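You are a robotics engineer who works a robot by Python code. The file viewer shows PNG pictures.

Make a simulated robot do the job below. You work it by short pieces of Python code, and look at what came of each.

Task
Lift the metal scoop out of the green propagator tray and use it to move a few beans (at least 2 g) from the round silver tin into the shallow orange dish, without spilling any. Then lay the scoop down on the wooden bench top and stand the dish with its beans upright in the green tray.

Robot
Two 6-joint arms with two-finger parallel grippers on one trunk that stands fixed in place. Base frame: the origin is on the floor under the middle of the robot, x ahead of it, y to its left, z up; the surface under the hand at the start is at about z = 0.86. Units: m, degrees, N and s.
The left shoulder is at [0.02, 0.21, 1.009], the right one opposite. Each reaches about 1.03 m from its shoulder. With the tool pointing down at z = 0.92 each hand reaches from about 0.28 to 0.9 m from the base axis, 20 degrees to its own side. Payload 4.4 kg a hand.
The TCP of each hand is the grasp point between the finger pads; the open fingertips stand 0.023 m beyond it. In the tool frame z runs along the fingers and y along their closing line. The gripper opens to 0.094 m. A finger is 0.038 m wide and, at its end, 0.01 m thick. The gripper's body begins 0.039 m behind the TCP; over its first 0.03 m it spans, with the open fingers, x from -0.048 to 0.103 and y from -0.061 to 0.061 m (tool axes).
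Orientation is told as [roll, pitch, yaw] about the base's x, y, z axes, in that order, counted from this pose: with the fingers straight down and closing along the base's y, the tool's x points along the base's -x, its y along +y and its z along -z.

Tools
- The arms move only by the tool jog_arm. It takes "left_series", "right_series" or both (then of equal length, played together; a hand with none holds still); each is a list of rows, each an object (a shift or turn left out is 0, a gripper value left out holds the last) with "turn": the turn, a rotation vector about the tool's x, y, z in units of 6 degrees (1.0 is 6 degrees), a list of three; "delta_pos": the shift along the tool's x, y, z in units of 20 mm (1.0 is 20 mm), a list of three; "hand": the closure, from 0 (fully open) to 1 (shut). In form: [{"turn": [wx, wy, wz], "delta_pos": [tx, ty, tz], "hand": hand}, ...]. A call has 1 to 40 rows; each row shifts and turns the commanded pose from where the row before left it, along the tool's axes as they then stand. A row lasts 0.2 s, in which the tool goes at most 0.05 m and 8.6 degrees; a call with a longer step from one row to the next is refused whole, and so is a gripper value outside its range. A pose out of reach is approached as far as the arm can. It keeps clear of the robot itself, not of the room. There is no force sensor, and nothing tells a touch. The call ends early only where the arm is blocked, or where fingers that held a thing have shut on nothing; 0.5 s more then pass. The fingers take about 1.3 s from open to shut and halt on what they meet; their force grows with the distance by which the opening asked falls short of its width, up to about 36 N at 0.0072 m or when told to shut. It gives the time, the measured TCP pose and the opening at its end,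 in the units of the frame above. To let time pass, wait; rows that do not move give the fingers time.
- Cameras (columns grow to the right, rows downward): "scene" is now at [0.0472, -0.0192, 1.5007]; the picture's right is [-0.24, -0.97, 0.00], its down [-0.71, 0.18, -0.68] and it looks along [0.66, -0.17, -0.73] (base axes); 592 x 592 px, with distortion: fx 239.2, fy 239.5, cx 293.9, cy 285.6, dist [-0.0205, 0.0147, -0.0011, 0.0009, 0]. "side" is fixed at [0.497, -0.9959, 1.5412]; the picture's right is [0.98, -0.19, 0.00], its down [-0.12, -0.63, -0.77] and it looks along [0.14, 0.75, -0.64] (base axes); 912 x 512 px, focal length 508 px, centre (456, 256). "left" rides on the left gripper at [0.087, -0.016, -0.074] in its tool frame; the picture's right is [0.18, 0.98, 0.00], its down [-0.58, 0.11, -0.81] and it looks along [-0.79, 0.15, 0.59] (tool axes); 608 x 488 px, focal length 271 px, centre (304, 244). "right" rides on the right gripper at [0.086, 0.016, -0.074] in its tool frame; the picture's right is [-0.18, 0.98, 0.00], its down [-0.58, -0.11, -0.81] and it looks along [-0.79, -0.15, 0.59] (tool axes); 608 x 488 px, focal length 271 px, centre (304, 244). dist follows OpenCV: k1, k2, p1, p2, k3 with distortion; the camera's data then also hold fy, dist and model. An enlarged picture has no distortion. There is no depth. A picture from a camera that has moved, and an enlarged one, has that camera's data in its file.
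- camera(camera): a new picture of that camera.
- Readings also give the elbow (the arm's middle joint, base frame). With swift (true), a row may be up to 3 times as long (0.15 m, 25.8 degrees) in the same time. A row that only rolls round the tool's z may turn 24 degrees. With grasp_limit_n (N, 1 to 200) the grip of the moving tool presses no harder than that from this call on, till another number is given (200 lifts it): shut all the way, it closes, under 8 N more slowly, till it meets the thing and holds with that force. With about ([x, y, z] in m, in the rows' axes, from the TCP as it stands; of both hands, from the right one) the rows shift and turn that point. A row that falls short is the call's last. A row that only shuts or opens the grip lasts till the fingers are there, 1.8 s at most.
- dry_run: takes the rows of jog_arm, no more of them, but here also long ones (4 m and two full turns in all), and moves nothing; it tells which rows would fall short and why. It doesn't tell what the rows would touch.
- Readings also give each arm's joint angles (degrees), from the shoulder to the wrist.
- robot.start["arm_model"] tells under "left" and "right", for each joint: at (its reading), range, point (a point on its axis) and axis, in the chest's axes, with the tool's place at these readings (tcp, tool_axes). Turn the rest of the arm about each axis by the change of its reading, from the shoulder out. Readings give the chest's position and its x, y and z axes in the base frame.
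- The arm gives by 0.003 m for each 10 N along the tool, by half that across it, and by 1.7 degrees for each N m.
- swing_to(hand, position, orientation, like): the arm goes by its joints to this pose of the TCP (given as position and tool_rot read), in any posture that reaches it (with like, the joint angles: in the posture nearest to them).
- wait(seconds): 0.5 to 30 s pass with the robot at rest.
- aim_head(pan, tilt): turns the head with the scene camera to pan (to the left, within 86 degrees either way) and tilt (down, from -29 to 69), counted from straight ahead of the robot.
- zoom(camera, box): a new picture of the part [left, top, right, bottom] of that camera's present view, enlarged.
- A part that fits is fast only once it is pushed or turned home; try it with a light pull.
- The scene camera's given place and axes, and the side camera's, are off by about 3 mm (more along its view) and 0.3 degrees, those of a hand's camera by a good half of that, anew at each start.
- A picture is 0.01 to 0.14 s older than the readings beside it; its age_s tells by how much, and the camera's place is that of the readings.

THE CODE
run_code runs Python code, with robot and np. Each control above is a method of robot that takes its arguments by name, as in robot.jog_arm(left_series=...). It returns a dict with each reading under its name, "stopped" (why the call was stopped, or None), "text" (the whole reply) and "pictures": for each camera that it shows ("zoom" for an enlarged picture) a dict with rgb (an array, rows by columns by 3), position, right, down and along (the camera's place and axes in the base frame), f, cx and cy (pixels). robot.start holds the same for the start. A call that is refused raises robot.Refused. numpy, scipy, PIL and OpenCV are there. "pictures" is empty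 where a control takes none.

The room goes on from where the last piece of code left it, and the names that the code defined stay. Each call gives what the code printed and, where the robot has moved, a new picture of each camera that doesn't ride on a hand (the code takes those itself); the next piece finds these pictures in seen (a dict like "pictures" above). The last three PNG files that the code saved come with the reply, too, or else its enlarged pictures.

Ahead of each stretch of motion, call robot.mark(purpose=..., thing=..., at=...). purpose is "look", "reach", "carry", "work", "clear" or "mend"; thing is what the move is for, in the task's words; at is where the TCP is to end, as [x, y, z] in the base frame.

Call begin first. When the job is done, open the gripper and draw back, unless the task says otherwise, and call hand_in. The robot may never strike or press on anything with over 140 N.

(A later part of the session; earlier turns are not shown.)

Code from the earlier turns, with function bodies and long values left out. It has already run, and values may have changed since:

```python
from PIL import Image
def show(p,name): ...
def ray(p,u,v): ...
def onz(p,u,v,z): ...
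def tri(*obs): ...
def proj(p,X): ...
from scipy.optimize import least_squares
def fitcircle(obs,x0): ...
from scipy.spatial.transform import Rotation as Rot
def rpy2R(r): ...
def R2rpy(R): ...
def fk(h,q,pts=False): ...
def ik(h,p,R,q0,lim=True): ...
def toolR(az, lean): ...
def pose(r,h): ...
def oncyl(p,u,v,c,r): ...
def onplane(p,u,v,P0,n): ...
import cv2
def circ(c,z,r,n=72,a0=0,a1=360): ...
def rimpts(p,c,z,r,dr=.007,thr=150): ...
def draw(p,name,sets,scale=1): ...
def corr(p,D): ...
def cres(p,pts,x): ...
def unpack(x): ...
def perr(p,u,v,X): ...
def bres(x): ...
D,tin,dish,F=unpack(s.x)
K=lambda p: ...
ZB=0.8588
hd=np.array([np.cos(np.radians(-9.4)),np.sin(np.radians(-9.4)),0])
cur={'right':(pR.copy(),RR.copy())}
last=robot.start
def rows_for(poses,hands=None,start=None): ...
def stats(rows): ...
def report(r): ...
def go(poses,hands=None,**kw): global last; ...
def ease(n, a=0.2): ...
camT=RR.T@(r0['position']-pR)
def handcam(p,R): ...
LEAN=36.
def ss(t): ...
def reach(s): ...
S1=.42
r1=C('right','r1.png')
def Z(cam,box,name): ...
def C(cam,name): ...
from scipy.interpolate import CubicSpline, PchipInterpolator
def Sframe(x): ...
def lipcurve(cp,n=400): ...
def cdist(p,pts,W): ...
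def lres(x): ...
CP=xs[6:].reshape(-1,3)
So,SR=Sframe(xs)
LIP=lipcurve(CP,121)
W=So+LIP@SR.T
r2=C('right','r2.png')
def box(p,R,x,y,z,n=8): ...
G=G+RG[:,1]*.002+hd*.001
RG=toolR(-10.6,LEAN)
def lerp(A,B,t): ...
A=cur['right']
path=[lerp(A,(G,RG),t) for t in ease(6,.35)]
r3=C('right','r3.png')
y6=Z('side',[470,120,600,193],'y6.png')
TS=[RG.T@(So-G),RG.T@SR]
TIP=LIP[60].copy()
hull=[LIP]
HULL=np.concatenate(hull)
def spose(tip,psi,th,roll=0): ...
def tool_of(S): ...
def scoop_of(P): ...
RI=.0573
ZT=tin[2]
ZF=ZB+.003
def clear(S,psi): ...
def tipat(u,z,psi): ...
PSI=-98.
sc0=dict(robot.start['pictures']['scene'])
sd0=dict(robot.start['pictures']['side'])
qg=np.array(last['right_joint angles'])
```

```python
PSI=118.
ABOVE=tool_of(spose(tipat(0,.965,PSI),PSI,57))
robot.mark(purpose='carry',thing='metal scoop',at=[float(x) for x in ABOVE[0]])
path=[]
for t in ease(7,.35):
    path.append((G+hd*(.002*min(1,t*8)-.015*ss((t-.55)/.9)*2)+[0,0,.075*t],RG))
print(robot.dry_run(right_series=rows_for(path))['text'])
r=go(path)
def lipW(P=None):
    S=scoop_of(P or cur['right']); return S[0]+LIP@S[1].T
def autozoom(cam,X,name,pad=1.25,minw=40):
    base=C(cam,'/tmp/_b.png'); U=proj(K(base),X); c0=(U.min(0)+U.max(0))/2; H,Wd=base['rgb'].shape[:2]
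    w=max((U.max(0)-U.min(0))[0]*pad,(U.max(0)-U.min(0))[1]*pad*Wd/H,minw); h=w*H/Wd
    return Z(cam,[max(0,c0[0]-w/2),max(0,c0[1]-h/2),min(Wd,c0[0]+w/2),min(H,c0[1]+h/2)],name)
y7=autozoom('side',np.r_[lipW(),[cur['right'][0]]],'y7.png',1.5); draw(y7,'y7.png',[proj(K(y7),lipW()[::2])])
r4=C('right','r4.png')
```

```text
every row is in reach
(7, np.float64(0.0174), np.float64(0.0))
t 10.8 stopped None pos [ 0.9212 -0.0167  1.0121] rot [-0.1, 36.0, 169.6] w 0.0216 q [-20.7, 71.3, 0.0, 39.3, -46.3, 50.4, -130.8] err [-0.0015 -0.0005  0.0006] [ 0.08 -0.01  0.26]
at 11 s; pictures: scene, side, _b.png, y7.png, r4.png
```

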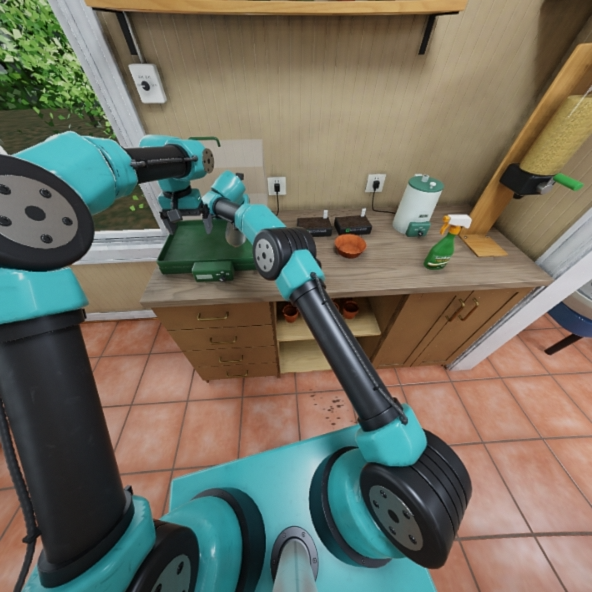

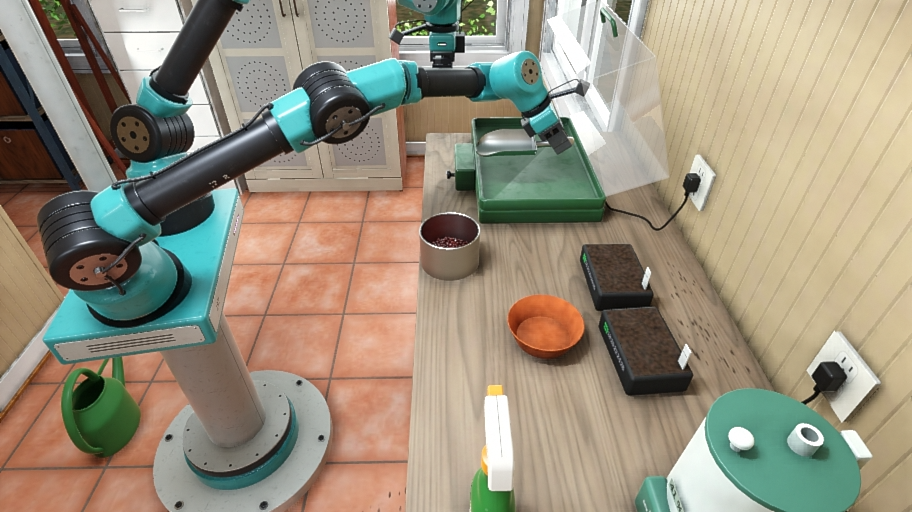

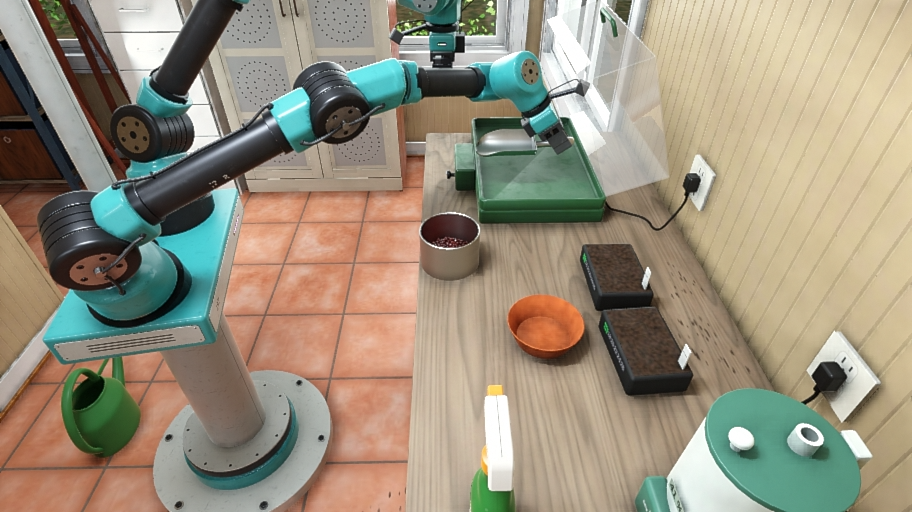

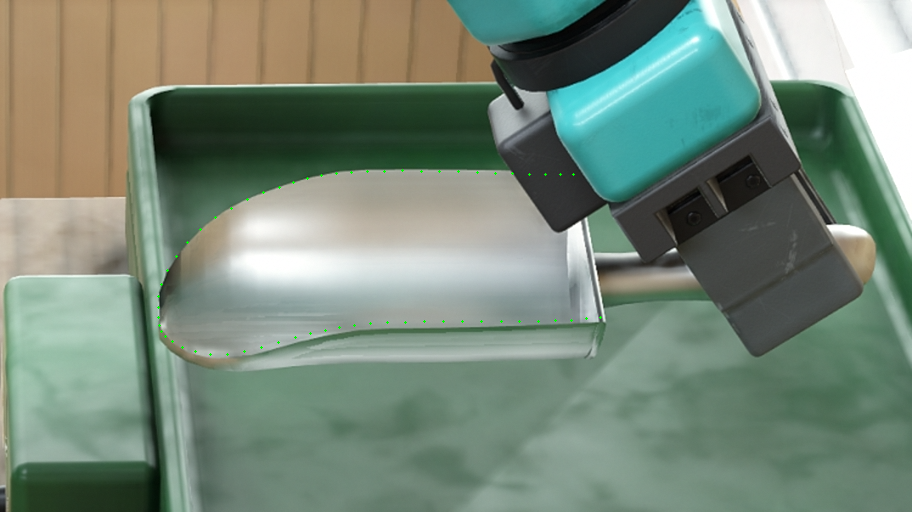

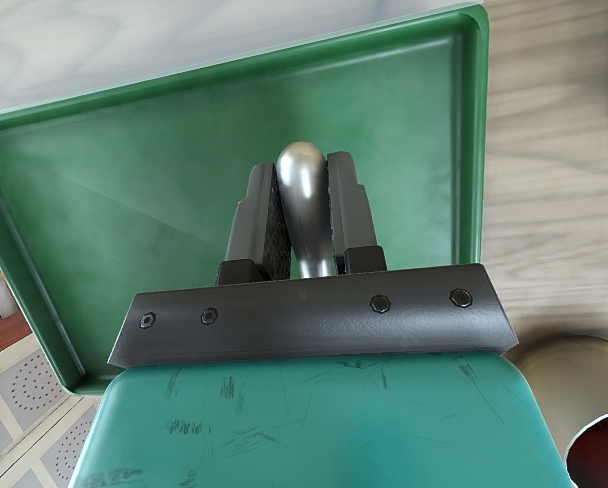

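```python
def autozoom(cam,X,name,pad=1.25,minw=40):
    base=robot.camera(camera=cam)['pictures'][cam]; base['cam']=cam; U=proj(K(base),X); c0=(U.min(0)+U.max(0))/2; H,Wd=base['rgb'].shape[:2]
    w=max((U.max(0)-U.min(0))[0]*pad,(U.max(0)-U.min(0))[1]*pad*Wd/H,minw); h=w*H/Wd
    return Z(cam,[max(0,c0[0]-w/2),max(0,c0[1]-h/2),min(Wd,c0[0]+w/2),min(H,c0[1]+h/2)],name)
def sstate(P=None):
    S=scoop_of(P or cur['right']); e=Rot.from_matrix(S[1]).as_euler('xyz',degrees=True); return np.r_[S[0]+S[1]@TIP,e[2]%360,e[1],e[0]]
def st2tool(v): return tool_of(spose(v[:3],*v[3:]))
def checkq(path,q=None,every=3):
    q=np.array(last['right_joint angles']) if q is None else q
    for i,P in enumerate(path):
        q,e=ik('right',*P,q)
        if i%every==0 or i==len(path)-1 or e>.5: print(i,P[0],q.round(0),round(e,1),'wrist',fk('right',q,True)[2][5])
    return q
a=sstate(); b=np.r_[tipat(.002,.96,PSI),PSI,58,0]; print(a)
path=[st2tool(a+(b-a)*t) for t in ease(17,.25)]
checkq(path); d=robot.dry_run(right_series=rows_for(path))['text']; print(d)
if d.startswith('every row'):
    r=go(path)
    X=np.r_[lipW(),circ(tin,ZB,.06)]
    y8=autozoom('side',X,'y8.png',1.15); y9=autozoom('scene',X,'y9.png',1.2)
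    draw(y8,'y8.png',[proj(K(y8),lipW()[::2])]); draw(y9,'y9.png',[proj(K(y9),lipW()[::2])])
```

```text
[  0.7414   0.0213   0.985  170.0873   0.1858 -10.5367]
0 [ 0.9212 -0.0197  1.013 ] [ -21.   71.    0.   40.  -48.   50. -129.] 0.0 wrist [0.8179 0.0007 1.1553]
3 [ 0.8953 -0.0709  1.0351] [ -18.   59.    0.   65.  -72.   43. -101.] 0.0 wrist [ 0.7786 -0.0285  1.1613]
6 [ 0.8398 -0.1486  1.07  ] [ -14.   49.    0.   86. -100.   53.  -70.] 0.0 wrist [ 0.7153 -0.0641  1.1631]
9 [ 0.7754 -0.2102  1.0995] [ -12.   43.    0.   98. -110.   71.  -55.] 0.0 wrist [ 0.6629 -0.085   1.1543]
12 [ 0.7102 -0.2533  1.1217] [ -11.   40.    0.  107. -112.   92.  -46.] 0.0 wrist [ 0.6274 -0.0974  1.135 ]
15 [ 0.6747 -0.2705  1.1307] [ -11.   40.    0.  110. -111.  104.  -43.] 0.0 wrist [ 0.6155 -0.1041  1.1192]
16 [ 0.6725 -0.2715  1.1311] [ -11.   40.    0.  110. -110.  105.  -43.] 0.0 wrist [ 0.6149 -0.1046  1.118 ]
every row is in reach
(17, np.float64(0.0345), np.float64(6.54))
t 14.4 stopped None pos [ 0.6714 -0.2714  1.1319] rot [129.6, 83.6, -121.6] w 0.0216 q [-10.6, 39.6, 0.0, 110.2, -110.3, 104.9, -42.7] err [-0.0011  0.0001  0.0008] [ 0.2   0.02 -0.07]
at 14 s; pictures: scene, side, y8.png, y9.png
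```

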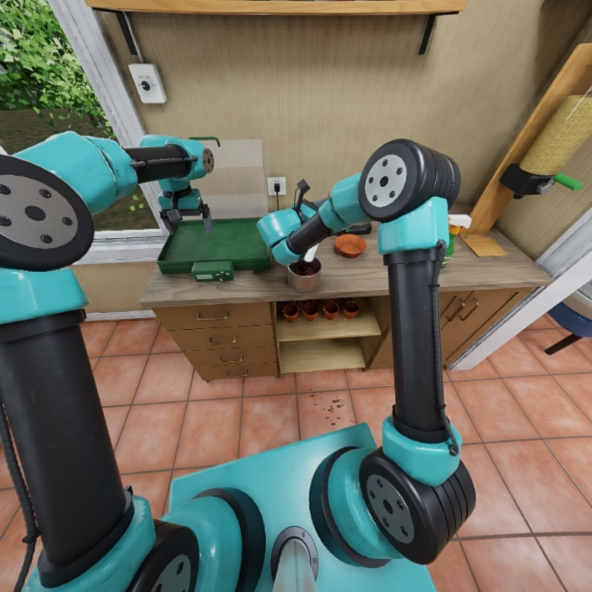

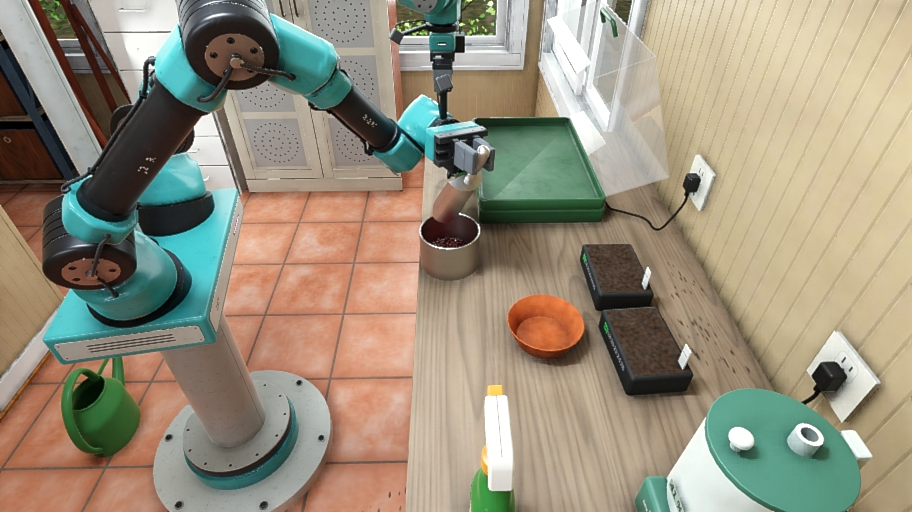

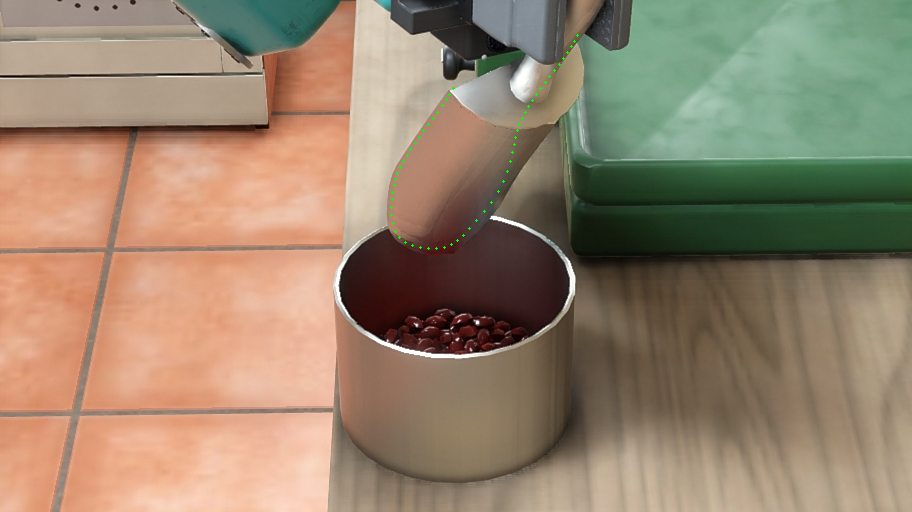

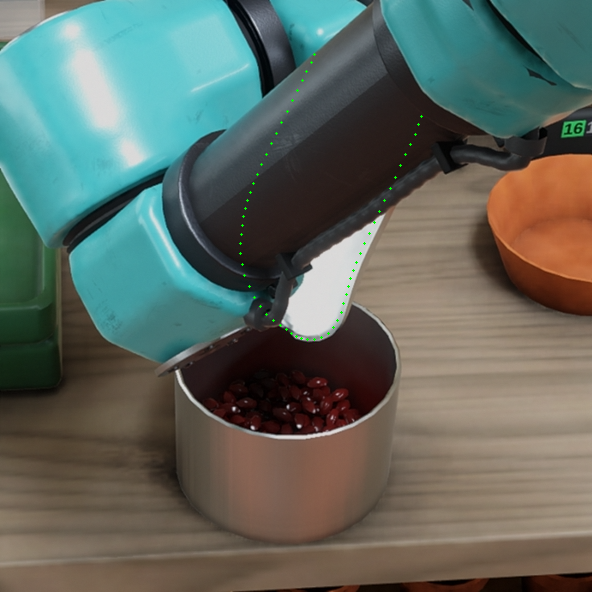

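```python
cap=tri((K(y8),213,35),(K(y9),205,352)); print('cap',cap)
T_,R_,J,Ax=fk('right',last['right_joint angles'],True); print(J[5],Ax[5],(cap[0]-J[5])@Ax[5])
y10=autozoom('side',lipW(),'y10.png',1.15); y11=autozoom('scene',lipW()[25:],'y11.png',1.15)
```

```text
cap (array([ 0.5346, -0.136 ,  1.0492]), [0.00025532203737805095, 0.00025532203737842484])
[ 0.6138 -0.105   1.1186] [-0.733  -0.2987 -0.6112] 0.1097305524822166
at 14 s; pictures: y10.png, y11.png
```

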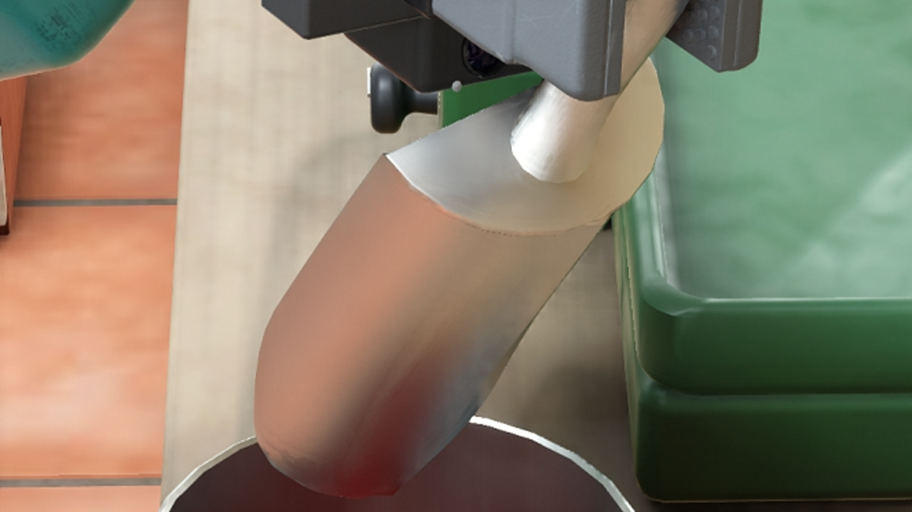

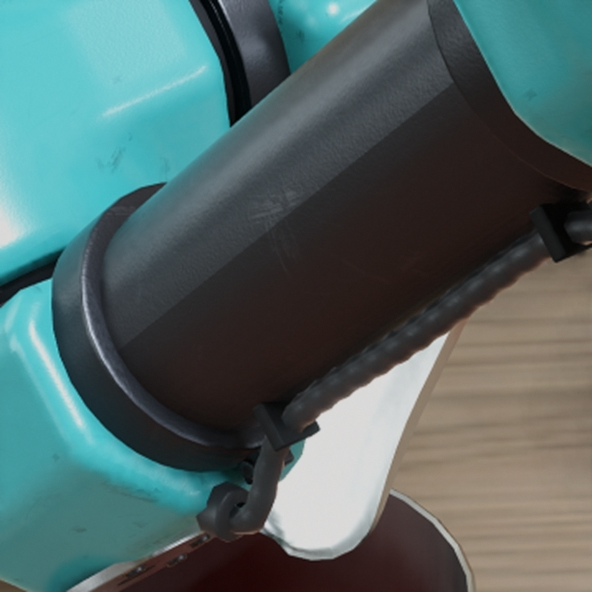

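```python
from scipy.spatial import ConvexHull
def sil(p,pts,Wp):
    U=proj(p,Wp); E=ConvexHull(U).equations; pts=np.array(pts,float)
    return (pts@E[:,:2].T+E[:,2]).max(1)*((Wp.mean(0)-p['position'])@p['along'])/p['f']
S_=scoop_of(cur['right'])
def mv(x): 
    R=S_[1]@Rot.from_rotvec(x[3:]).as_matrix(); g=np.array([-.065,0,-.006]); return S_[0]+S_[1]@g+x[:3]-R@g,R
def fres(x):
    o,R=mv(x); L=o+lipcurve(CP)@R.T; H=o+HULL@R.T
    return np.concatenate([x[:3]/.0015,x[3:]/np.radians([2,.7,1]),perr(K(y10),386,154,L[0])/.0006,
      sil(K(y10),[(300,273),(268,325),(256,400),(275,465),(310,488),(350,498),(390,494),(450,440),(520,335),(600,225),(664,115)],H)/.001,
      cdist(K(y11),[(447,335),(420,390),(395,455),(380,505),(365,535),(345,553),(320,559),(295,556),(270,540)],L)/.0007])
print((fres(np.zeros(6))).round(1)); s=least_squares(fres,np.zeros(6),x_scale=.001); print(s.x[:3],np.degrees(s.x[3:]),s.fun.round(1))
o,R=mv(s.x); print('tip shift',o+R@TIP-(S_[0]+S_[1]@TIP))
draw(y10,'a.png',[proj(K(y10),o+LIP[::2]@R.T),proj(K(y10),o+HULL[121:142]@R.T)]); draw(y11,'b.png',[proj(K(y11),o+LIP[::2]@R.T)])
```

```text
[ 0.   0.   0.   0.   0.   0.   2.1 -1.2  1.4  2.1  1.8  1.6  1.8  2.6  3.4 -0.9 -4.  -3.8 -0.7  4.1  3.5  3.5  3.2  2.3  1.7  0.8  1.   1.2]
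[-0.0017  0.0007  0.0004] [-1.5408  0.376   0.4548] [-1.1  0.4  0.3 -0.8  0.5  0.5 -0.4 -0.1  0.6  1.1  0.3 -0.4  0.2  1.7  3.3 -0.  -2.4 -2.1  1.6  1.1  0.3  0.2 -0.1 -1.  -1.1 -1.   0.5  0.8]
tip shift [-0.002  -0.0008 -0.0001]
at 14 s; pictures: a.png, b.png
```

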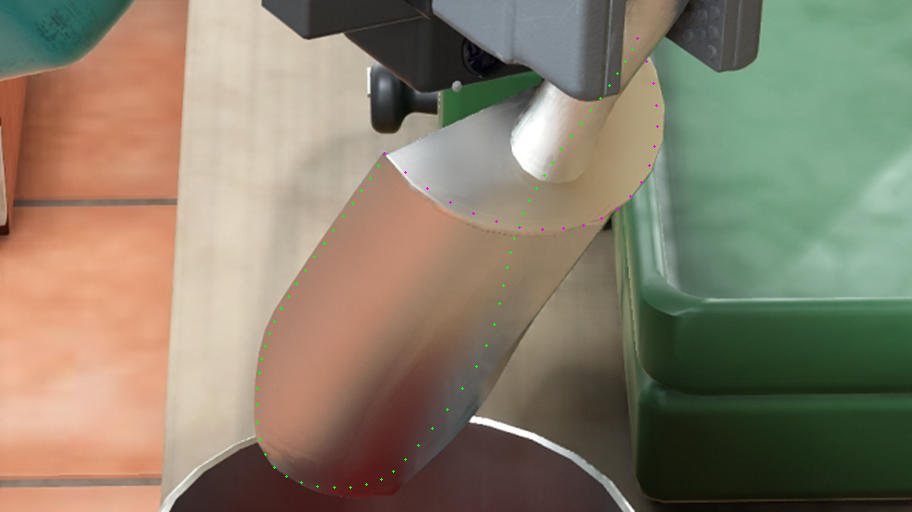

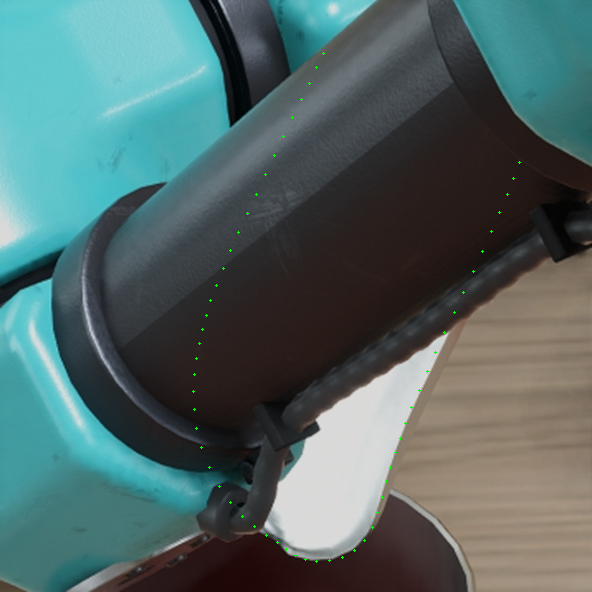

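```python
p,Rt=cur['right']; TS=[Rt.T@(o-p),Rt.T@R]
def stv(u,z,th,psi=None): psi=PSI if psi is None else psi; return np.r_[tipat(u,z,psi),psi,th,0]
def through(keys,ns):
    # smooth path through key states; ns rows between keys; starts and ends at rest
    t=np.r_[0,np.cumsum(ns)].astype(float); Kk=np.array(keys)
    f=PchipInterpolator(np.r_[-1,t,t[-1]+1],np.r_[[Kk[0]],Kk,[Kk[-1]]]); return f(np.arange(1,t[-1]+1))
ZL=ZF+.002
keys=[sstate(),stv(-.003,.90,61),stv(-.004,.876,61),stv(.003,ZL,59),stv(.027,ZL,49),stv(.051,ZL,41)]
V=through(keys,[5,3,3,5,7]); path=[st2tool(v) for v in V]
q=np.array(last['right_joint angles']); rim=circ(tin,ZT,.06)
for v,P in zip(V,path):
    q,e=ik('right',*P,q); _,_,J,Ax=fk('right',q,True); seg=J[5]+np.outer(np.linspace(-.05,.11,17),Ax[5])
    print(v[:3],round(v[4],1),np.array(clear(scoop_of(P),PSI)),q[5].round(0),round(e,1),'housing-rim',round(np.linalg.norm(seg[:,None]-rim[None],axis=2).min(),3))
d=robot.dry_run(right_series=rows_for(path))['text']; print(d)
```

```text
[ 0.6361 -0.2054  0.9551] 58.7 [0.0417 0.0408 0.0931] 105.0 0.0 housing-rim 0.126
[ 0.6371 -0.2062  0.9433] 59.3 [0.0339 0.0335 0.0813] 106.0 0.0 housing-rim 0.117
[ 0.6383 -0.2071  0.9279] 60.1 [0.0266 0.0261 0.0659] 108.0 0.0 housing-rim 0.106
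[ 0.6394 -0.2081  0.9123] 60.7 [0.0218 0.0308 0.0503] 109.0 0.0 housing-rim 0.096
[ 0.6401 -0.2087  0.9   ] 61.0 [0.0205 1.     0.038 ] 109.0 0.0 housing-rim 0.088
[ 0.6403 -0.2091  0.8908] 61.0 [0.0176 1.     0.0288] 110.0 0.0 housing-rim 0.083
[ 0.6405 -0.2094  0.8825] 61.0 [0.0133 1.     0.0205] 110.0 0.0 housing-rim 0.079
[ 0.6405 -0.2096  0.876 ] 61.0 [0.01  1.    0.014] 110.0 0.0 housing-rim 0.075
[ 0.64   -0.2086  0.8704] 60.7 [0.0078 1.     0.0084] 110.0 0.0 housing-rim 0.073
[ 0.6387 -0.2062  0.8658] 59.9 [0.0067 0.0211 0.0038] 109.0 0.0 housing-rim 0.072
[ 0.6372 -0.2034  0.8638] 59.0 [0.0069 0.0202 0.0018] 108.0 0.0 housing-rim 0.073
[ 0.6354 -0.2     0.8638] 57.6 [0.0077 0.0201 0.0018] 107.0 0.0 housing-rim 0.075
[ 0.6331 -0.1957  0.8638] 55.5 [0.0082 0.0197 0.0018] 105.0 0.0 housing-rim 0.077
[ 0.6306 -0.1909  0.8638] 53.1 [0.0084 0.0187 0.0018] 103.0 0.0 housing-rim 0.08
[ 0.6281 -0.1863  0.8638] 50.8 [0.0083 0.0172 0.0017] 101.0 0.0 housing-rim 0.082
[ 0.626  -0.1822  0.8638] 49.0 [0.0083 0.0155 0.0017] 100.0 0.0 housing-rim 0.084
[ 0.624  -0.1784  0.8638] 47.5 [0.0085 0.0136 0.0017] 98.0 0.0 housing-rim 0.085
[ 0.6218 -0.1744  0.8638] 45.9 [0.0087 0.0113 0.0017] 97.0 0.0 housing-rim 0.087
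[ 0.6197 -0.1704  0.8638] 44.4 [0.0087 0.0086 0.0017] 96.0 0.0 housing-rim 0.089
[ 0.6177 -0.1667  0.8638] 43.1 [0.0087 0.0059 0.0017] 95.0 0.0 housing-rim 0.09
[ 0.6162 -0.1638  0.8638] 42.0 [0.0085 0.0036 0.0017] 94.0 0.0 housing-rim 0.092
[ 0.6151 -0.1617  0.8638] 41.3 [0.0084 0.002  0.0017] 93.0 0.0 housing-rim 0.092
[ 0.6147 -0.161   0.8638] 41.0 [0.0083 0.0013 0.0017] 93.0 0.0 housing-rim 0.093
every row is in reach
at 14 s; pictures: scene, side
```

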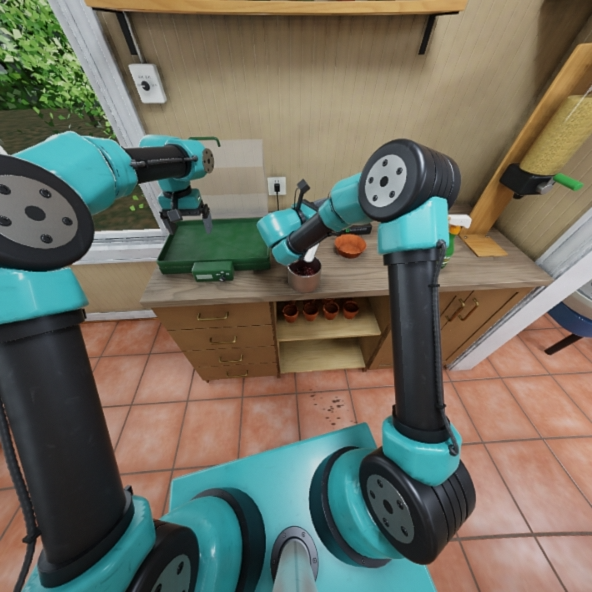

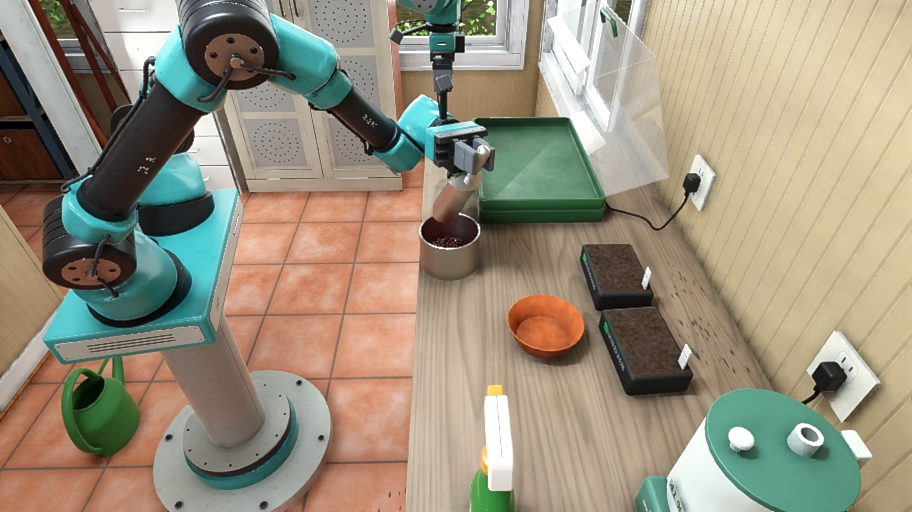

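```python
keys=[sstate(),stv(-.003,.90,61),stv(-.005,.876,61),stv(.002,ZL,58.5),stv(.027,ZL,48.3)]
V=through(keys,[5,3,3,6]); path=[st2tool(v) for v in V]
robot.mark(purpose='work',thing='beans in the round silver tin',at=[float(x) for x in st2tool(stv(.051,ZL,41))[0]])
r=go(path)
tin0=tin.copy()
def looktin(pad=1.15,extra=None):
    global ya,yb
    X=np.r_[lipW(),circ(tin,ZB,.06)]
    ya=autozoom('side',X,'ya.png',pad); yb=autozoom('scene',X,'yb.png',pad)
    for y,n in[(ya,'ya.png'),(yb,'yb.png')]: draw(y,n,[proj(K(y),lipW()[::3]),proj(K(y),circ(tin,ZT,tin[3],36))])
looktin(); r5=C('right','r5.png')
```

```text
(17, np.float64(0.0148), np.float64(2.31))
t 18.0 stopped None pos [ 0.6773 -0.2762  1.0207] rot [51.5, 80.7, 159.2] w 0.0216 q [-8.4, 46.6, 0.0, 110.5, -103.8, 98.7, -36.2] err [ 0.0017 -0.0018  0.0016] [ 0.18  0.12 -0.17]
at 22 s; pictures: scene, side, ya.png, yb.png, r5.png
```

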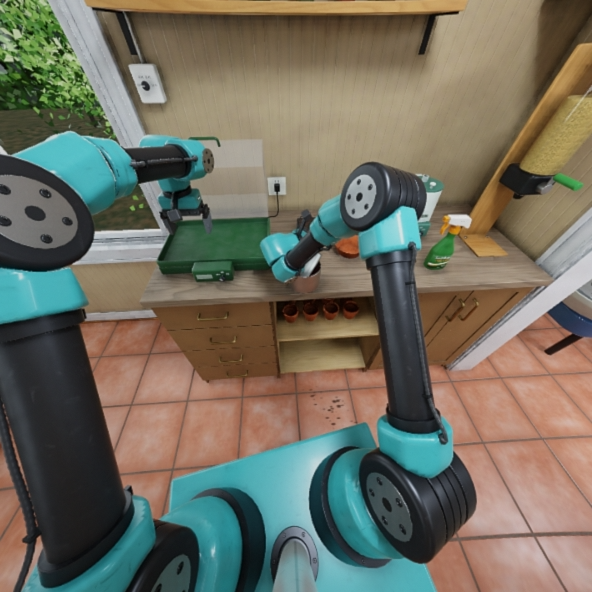

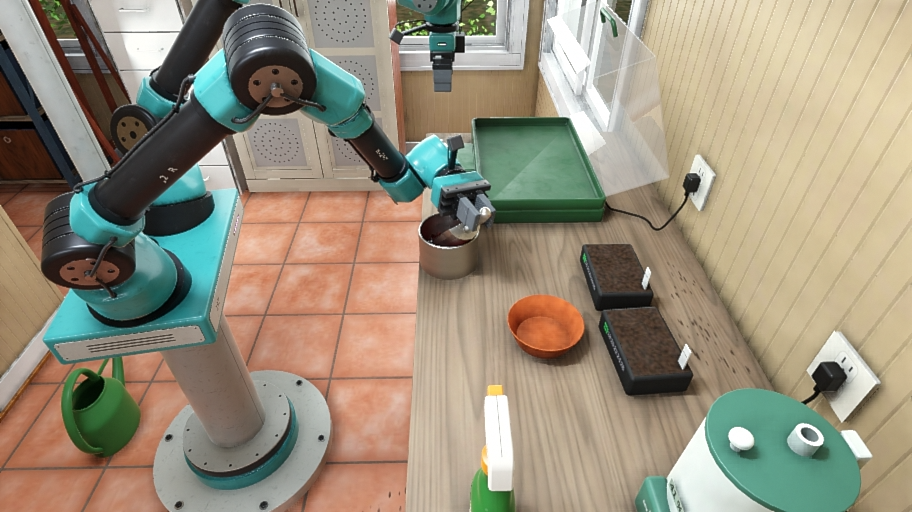

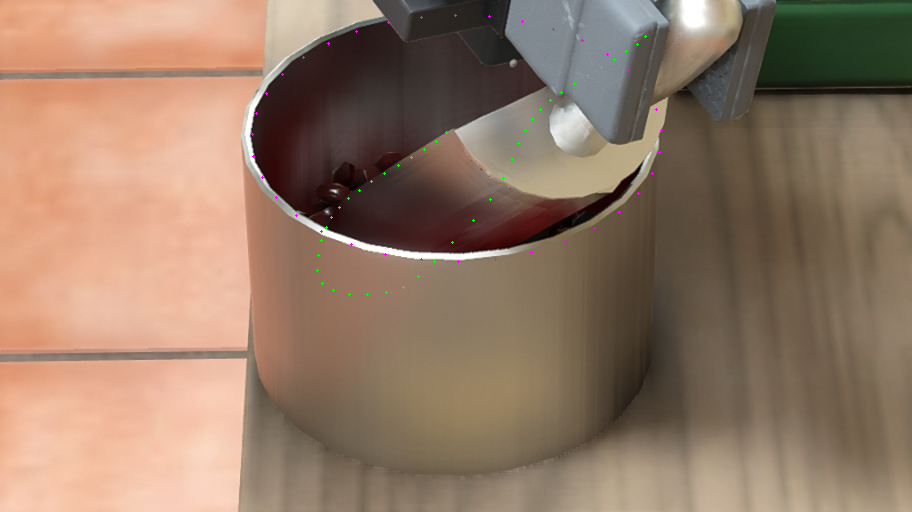

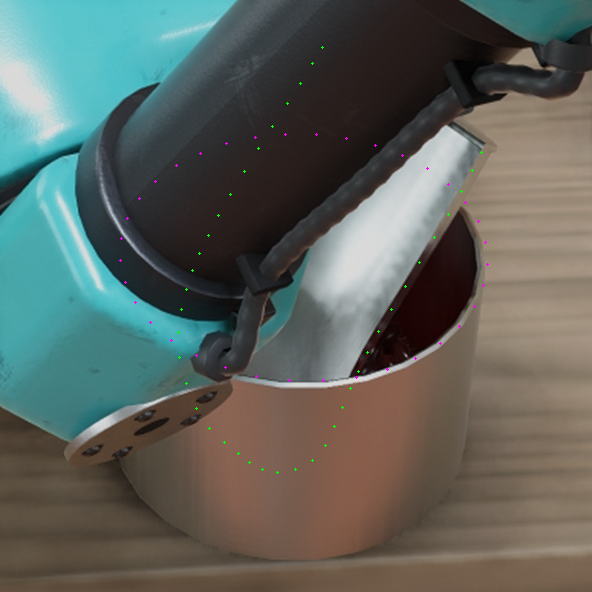

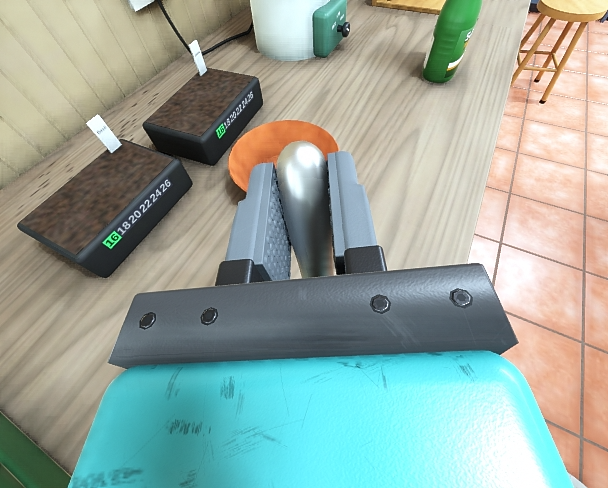

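```python
def fittin(ims,dr=.009):
    ob=[(K(y),rimpts(K(y),tin,ZT,tin[3],dr=dr,thr=th)) for y,th in ims]
    s=least_squares(lambda x:np.concatenate([cres(p,pts,[x[0],x[1],ZT,tin[3]])/.0005 for p,pts in ob if len(pts)]),tin[:2],loss='cauchy',x_scale=.001)
    print('tin',s.x,'moved',s.x-tin0[:2],'inliers',(np.abs(s.fun)<2).sum(),len(s.fun)); return s.x
tn=fittin([(ya,200),(yb,150)])
L=lipW(); print('corner',tri((K(ya),454,129),(K(yb),495,147)),L[0])
print(r['right_joint angles'],ik('right',*cur['right'],r['right_joint angles'])[0].round(2))
print(cur['right'][1].T@(r5['position']-cur['right'][0]))
Image.fromarray(np.concatenate([cv2.resize(np.asarray(x['rgb']).astype('uint8')[125:285,245:365],None,fx=4,fy=4,interpolation=cv2.INTER_CUBIC) for x in (r4,r5)],1)).save('a.png')
```

```text
tin [ 0.6375 -0.2038] moved [-0.0011  0.0023] inliers 37 56
corner (array([ 0.627 , -0.2618,  0.9811]), [0.00133397533282098, 0.0013339753328210292]) [ 0.6266 -0.2583  0.9788]
[-8.4, 46.6, 0.0, 110.5, -103.8, 98.7, -36.2] [  -8.44   46.66    0.    110.74 -103.94   98.9   -35.89]
[ 0.0898  0.0158 -0.0717]
at 22 s; pictures: a.png
```

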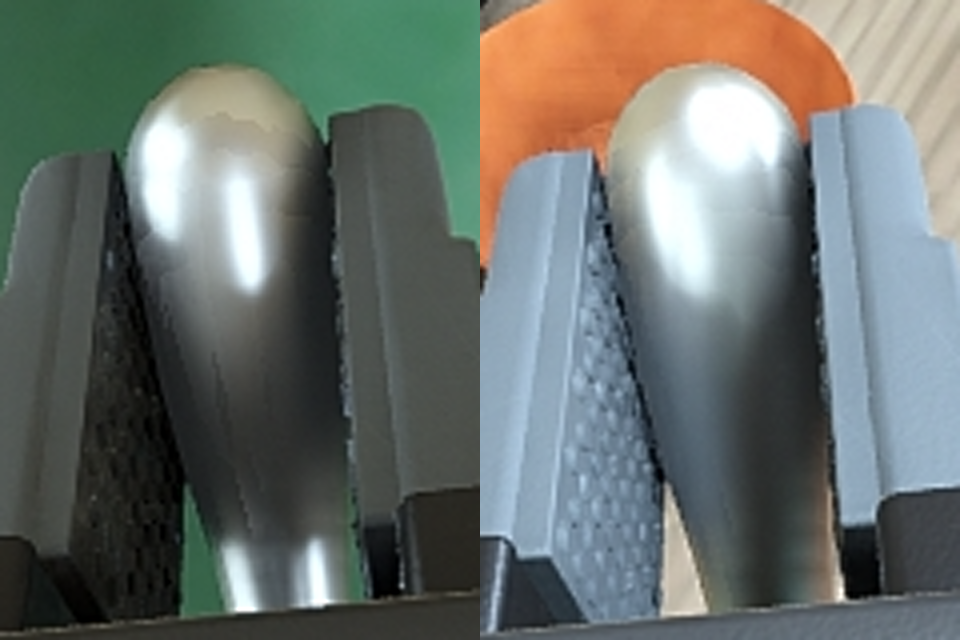

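```python
a=sstate(); tin[:2]=tn; ZL=ZF+.0045
keys=[a,stv(.0255,ZL,47.8),stv(.041,ZL,43.2)]
V=through(keys,[2,5]); path=[st2tool(v) for v in V]
print([np.array(clear(scoop_of(P),PSI)) for P in path[::2]])
r=go(path)
looktin(); r5=robot.camera(camera='right')['pictures']['right']; print(cur['right'][1].T@(r5['position']-cur['right'][0]))
tn=fittin([(ya,200),(yb,150)])
```

```text
[array([0.0058, 0.0168, 0.003 ]), array([0.0068, 0.0157, 0.0042]), array([0.0078, 0.0116, 0.0042]), array([0.0084, 0.0085, 0.0042])]
(7, np.float64(0.0027), np.float64(1.27))
t 28.2 stopped None pos [ 0.6744 -0.2724  1.0129] rot [37.2, 76.8, 145.3] w 0.0216 q [-9.1, 45.8, 0.0, 111.0, -101.0, 94.7, -37.0] err [ 0.0002 -0.0009  0.0012] [-0.07 -0.14 -0.04]
[ 0.089   0.0173 -0.0743]
tin [ 0.6333 -0.1958] moved [-0.0053  0.0103] inliers 37 53
at 32 s; pictures: scene, side, ya.png, yb.png
```

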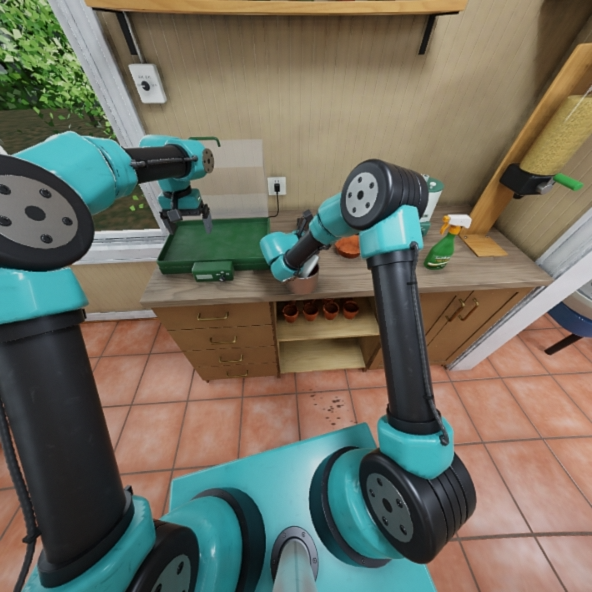

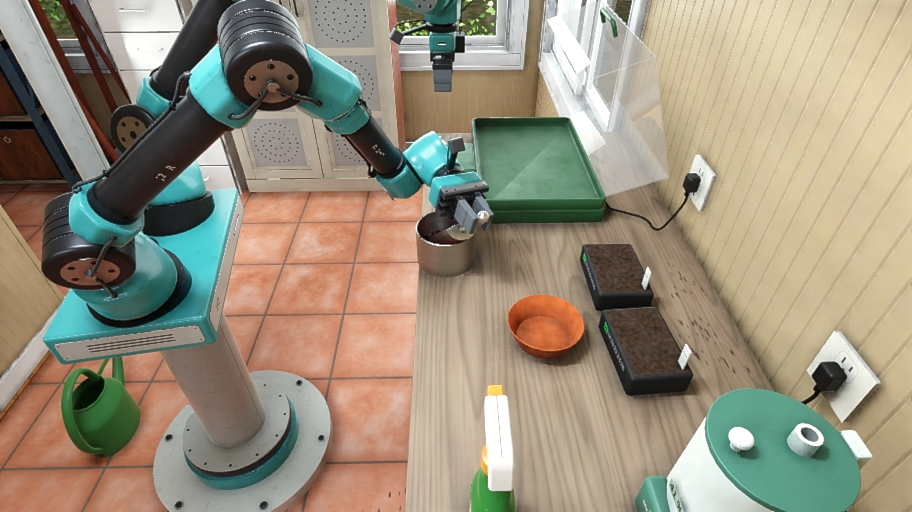

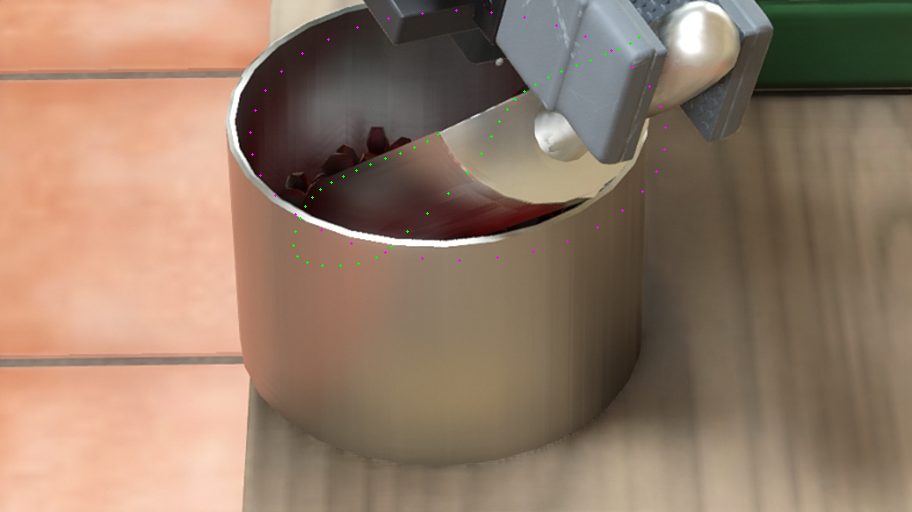

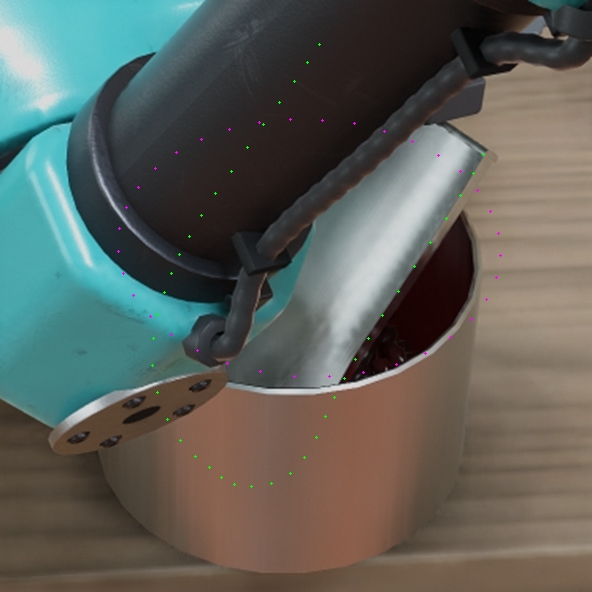

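```python
tin[:2]=tn; a=sstate(); dirv=np.array([np.cos(np.radians(PSI)),np.sin(np.radians(PSI))]); print('u now',(a[:2]-tin[:2])@dirv,clear(scoop_of(cur['right']),PSI))
print([oncyl(K(ya),*uv,tin[:2],.053) for uv in[(376,137),(343,155),(297,182)]])
keys=[a,stv(.0335,ZF+.0075,43.0),stv(.047,ZF+.0115,38.5)]
V=through(keys,[2,6]); path=[st2tool(v) for v in V]
print([np.array(clear(scoop_of(P),PSI)) for P in path[1::2]])
r=go(path)
looktin(); r5=robot.camera(camera='right')['pictures']['right']; print(cur['right'][1].T@(r5['position']-cur['right'][0]))
tn=fittin([(ya,200),(yb,150)])
```

```text
u now 0.03198510798008072 (np.float64(0.002152351973169877), np.float64(0.014374027484178972), np.float64(0.004206413436022127))
[array([ 0.6227, -0.1438,  0.8938]), array([ 0.612 , -0.1473,  0.891 ]), array([ 0.5964, -0.1578,  0.891 ])]
[array([0.0051, 0.0136, 0.0072]), array([0.0069, 0.0111, 0.0091]), array([0.0075, 0.0073, 0.0106]), array([0.0076, 0.0052, 0.0112])]
(8, np.float64(0.0017), np.float64(1.06))
t 38.7 stopped None pos [ 0.6722 -0.2685  1.0101] rot [29.9, 72.3, 138.5] w 0.0216 q [-9.8, 44.9, 0.0, 111.0, -98.0, 90.8, -38.9] err [-0.0004 -0.0001  0.0015] [ 0.09 -0.02  0.2 ]
[ 0.0899  0.019  -0.0751]
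tin [ 0.6303 -0.1896] moved [-0.0084  0.0164] inliers 35 49
at 43 s; pictures: scene, side, ya.png, yb.png
```

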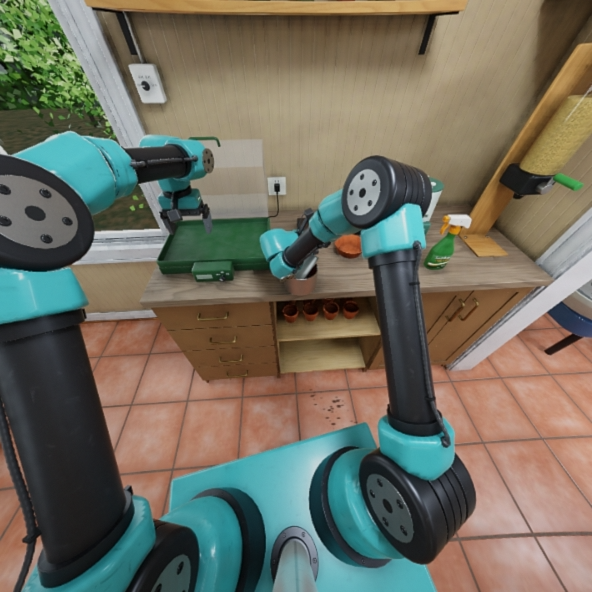

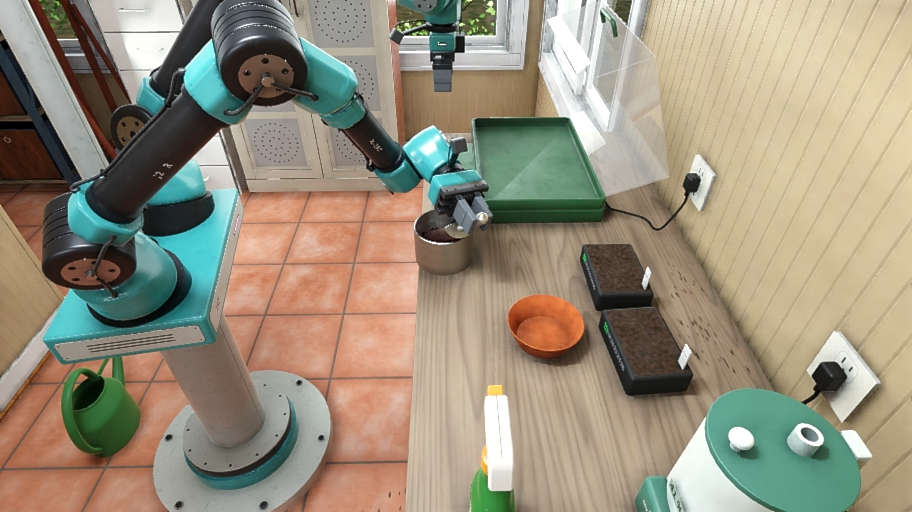

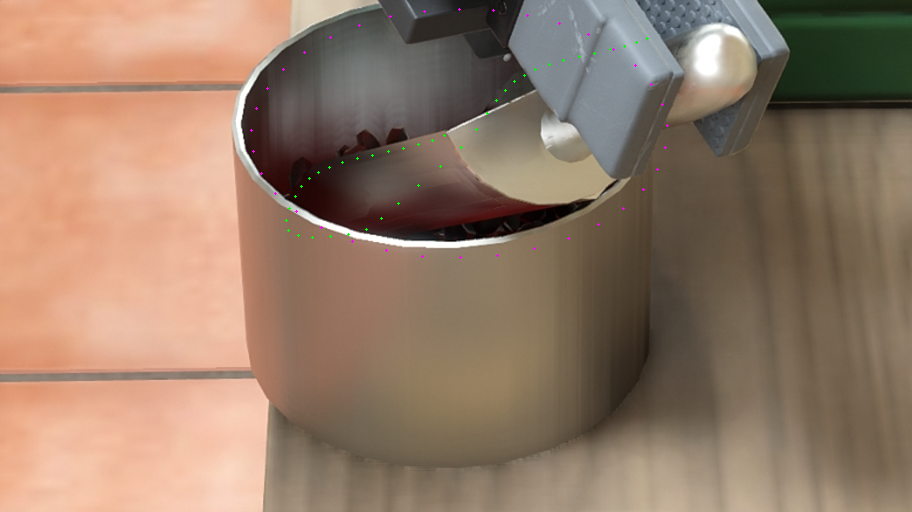

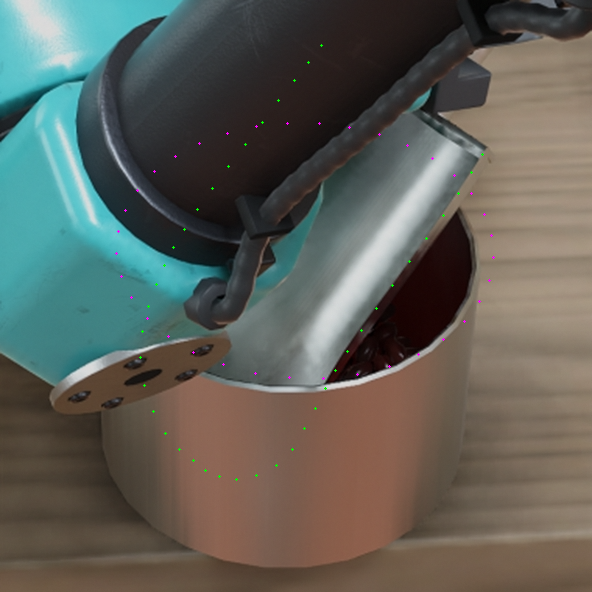

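```python
tin[:2]=tn; a=sstate(); print('u now',(a[:2]-tin[:2])@dirv,clear(scoop_of(cur['right']),PSI))
keys=[a,stv(.046,ZF+.021,33.2),stv(.050,ZF+.032,27.5),stv(.0505,ZF+.052,18.5),stv(.044,ZF+.070,9),stv(.030,ZF+.092,-3),stv(.022,ZF+.108,-10)]
V=through(keys,[4,3,3,3,3,3]); path=[st2tool(v) for v in V]
for P in path[1::2]: print(np.array(clear(scoop_of(P),PSI)),P[0])
checkq(path,every=6)
d=robot.dry_run(right_series=rows_for(path))['text']; print(d)
if d.startswith('every row'):
    robot.mark(purpose='work',thing='beans in the round silver tin',at=[float(x) for x in path[-1][0]])
    r=go(path)
    looktin(); r5=C('right','r5.png'); print(cur['right'][1].T@(r5['position']-cur['right'][0]))
    tn=fittin([(ya,200),(yb,150)])
```

```text
u now 0.04011275619809601 (np.float64(0.003300869802679541), np.float64(0.010295743179412557), np.float64(0.011183204122585111))
[0.0035 0.0092 0.0145] [ 0.6736 -0.2702  1.0076]
[0.0036 0.0073 0.0207] [ 0.6756 -0.2737  1.0055]
[0.0038 0.0054 0.0273] [ 0.6775 -0.2774  1.0032]
[0.0037 0.0052 0.0375] [ 0.6813 -0.2844  1.0005]
[0.0046 0.0056 0.0516] [ 0.6859 -0.2931  0.9966]
[0.0036 0.0094 0.0623] [ 0.6913 -0.3032  0.9899]
[0.0028 0.0171 0.0736] [ 0.6978 -0.3155  0.9803]
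[0.0043 0.0311 0.0788] [ 0.7043 -0.3277  0.9692]
[0.0091 0.0417 0.0788] [ 0.7077 -0.3341  0.9634]
0 [ 0.6729 -0.2689  1.0083] [-10.  45.   0. 111. -98.  90. -39.] 0.0 wrist [ 0.6227 -0.1061  1.0563]
6 [ 0.6791 -0.2803  1.0019] [ -9.  43.   0. 109. -92.  81. -45.] 0.0 wrist [ 0.6343 -0.1276  1.0794]
12 [ 0.6943 -0.3089  0.9857] [ -6.  42.   0. 103. -78.  68. -60.] 0.0 wrist [ 0.6649 -0.1851  1.1088]
18 [ 0.7083 -0.3352  0.9624] [ -3.  43.   0.  93. -58.  61. -82.] 0.0 wrist [ 0.7008 -0.2527  1.1188]
every row is in reach
(19, np.float64(0.01), np.float64(4.34))
t 51.8 stopped None pos [ 0.7082 -0.335   0.9647] rot [13.5, 25.0, 124.9] w 0.0216 q [-2.9, 42.9, 0.0, 92.9, -58.2, 61.1, -81.8] err [-0.0001  0.0002  0.0023] [-0.29 -0.01  0.1 ]
[ 0.0882  0.0183 -0.0767]
tin [ 0.6291 -0.187 ] moved [-0.0096  0.0191] inliers 52 78
at 52 s; pictures: scene, side, ya.png, yb.png, r5.png
```

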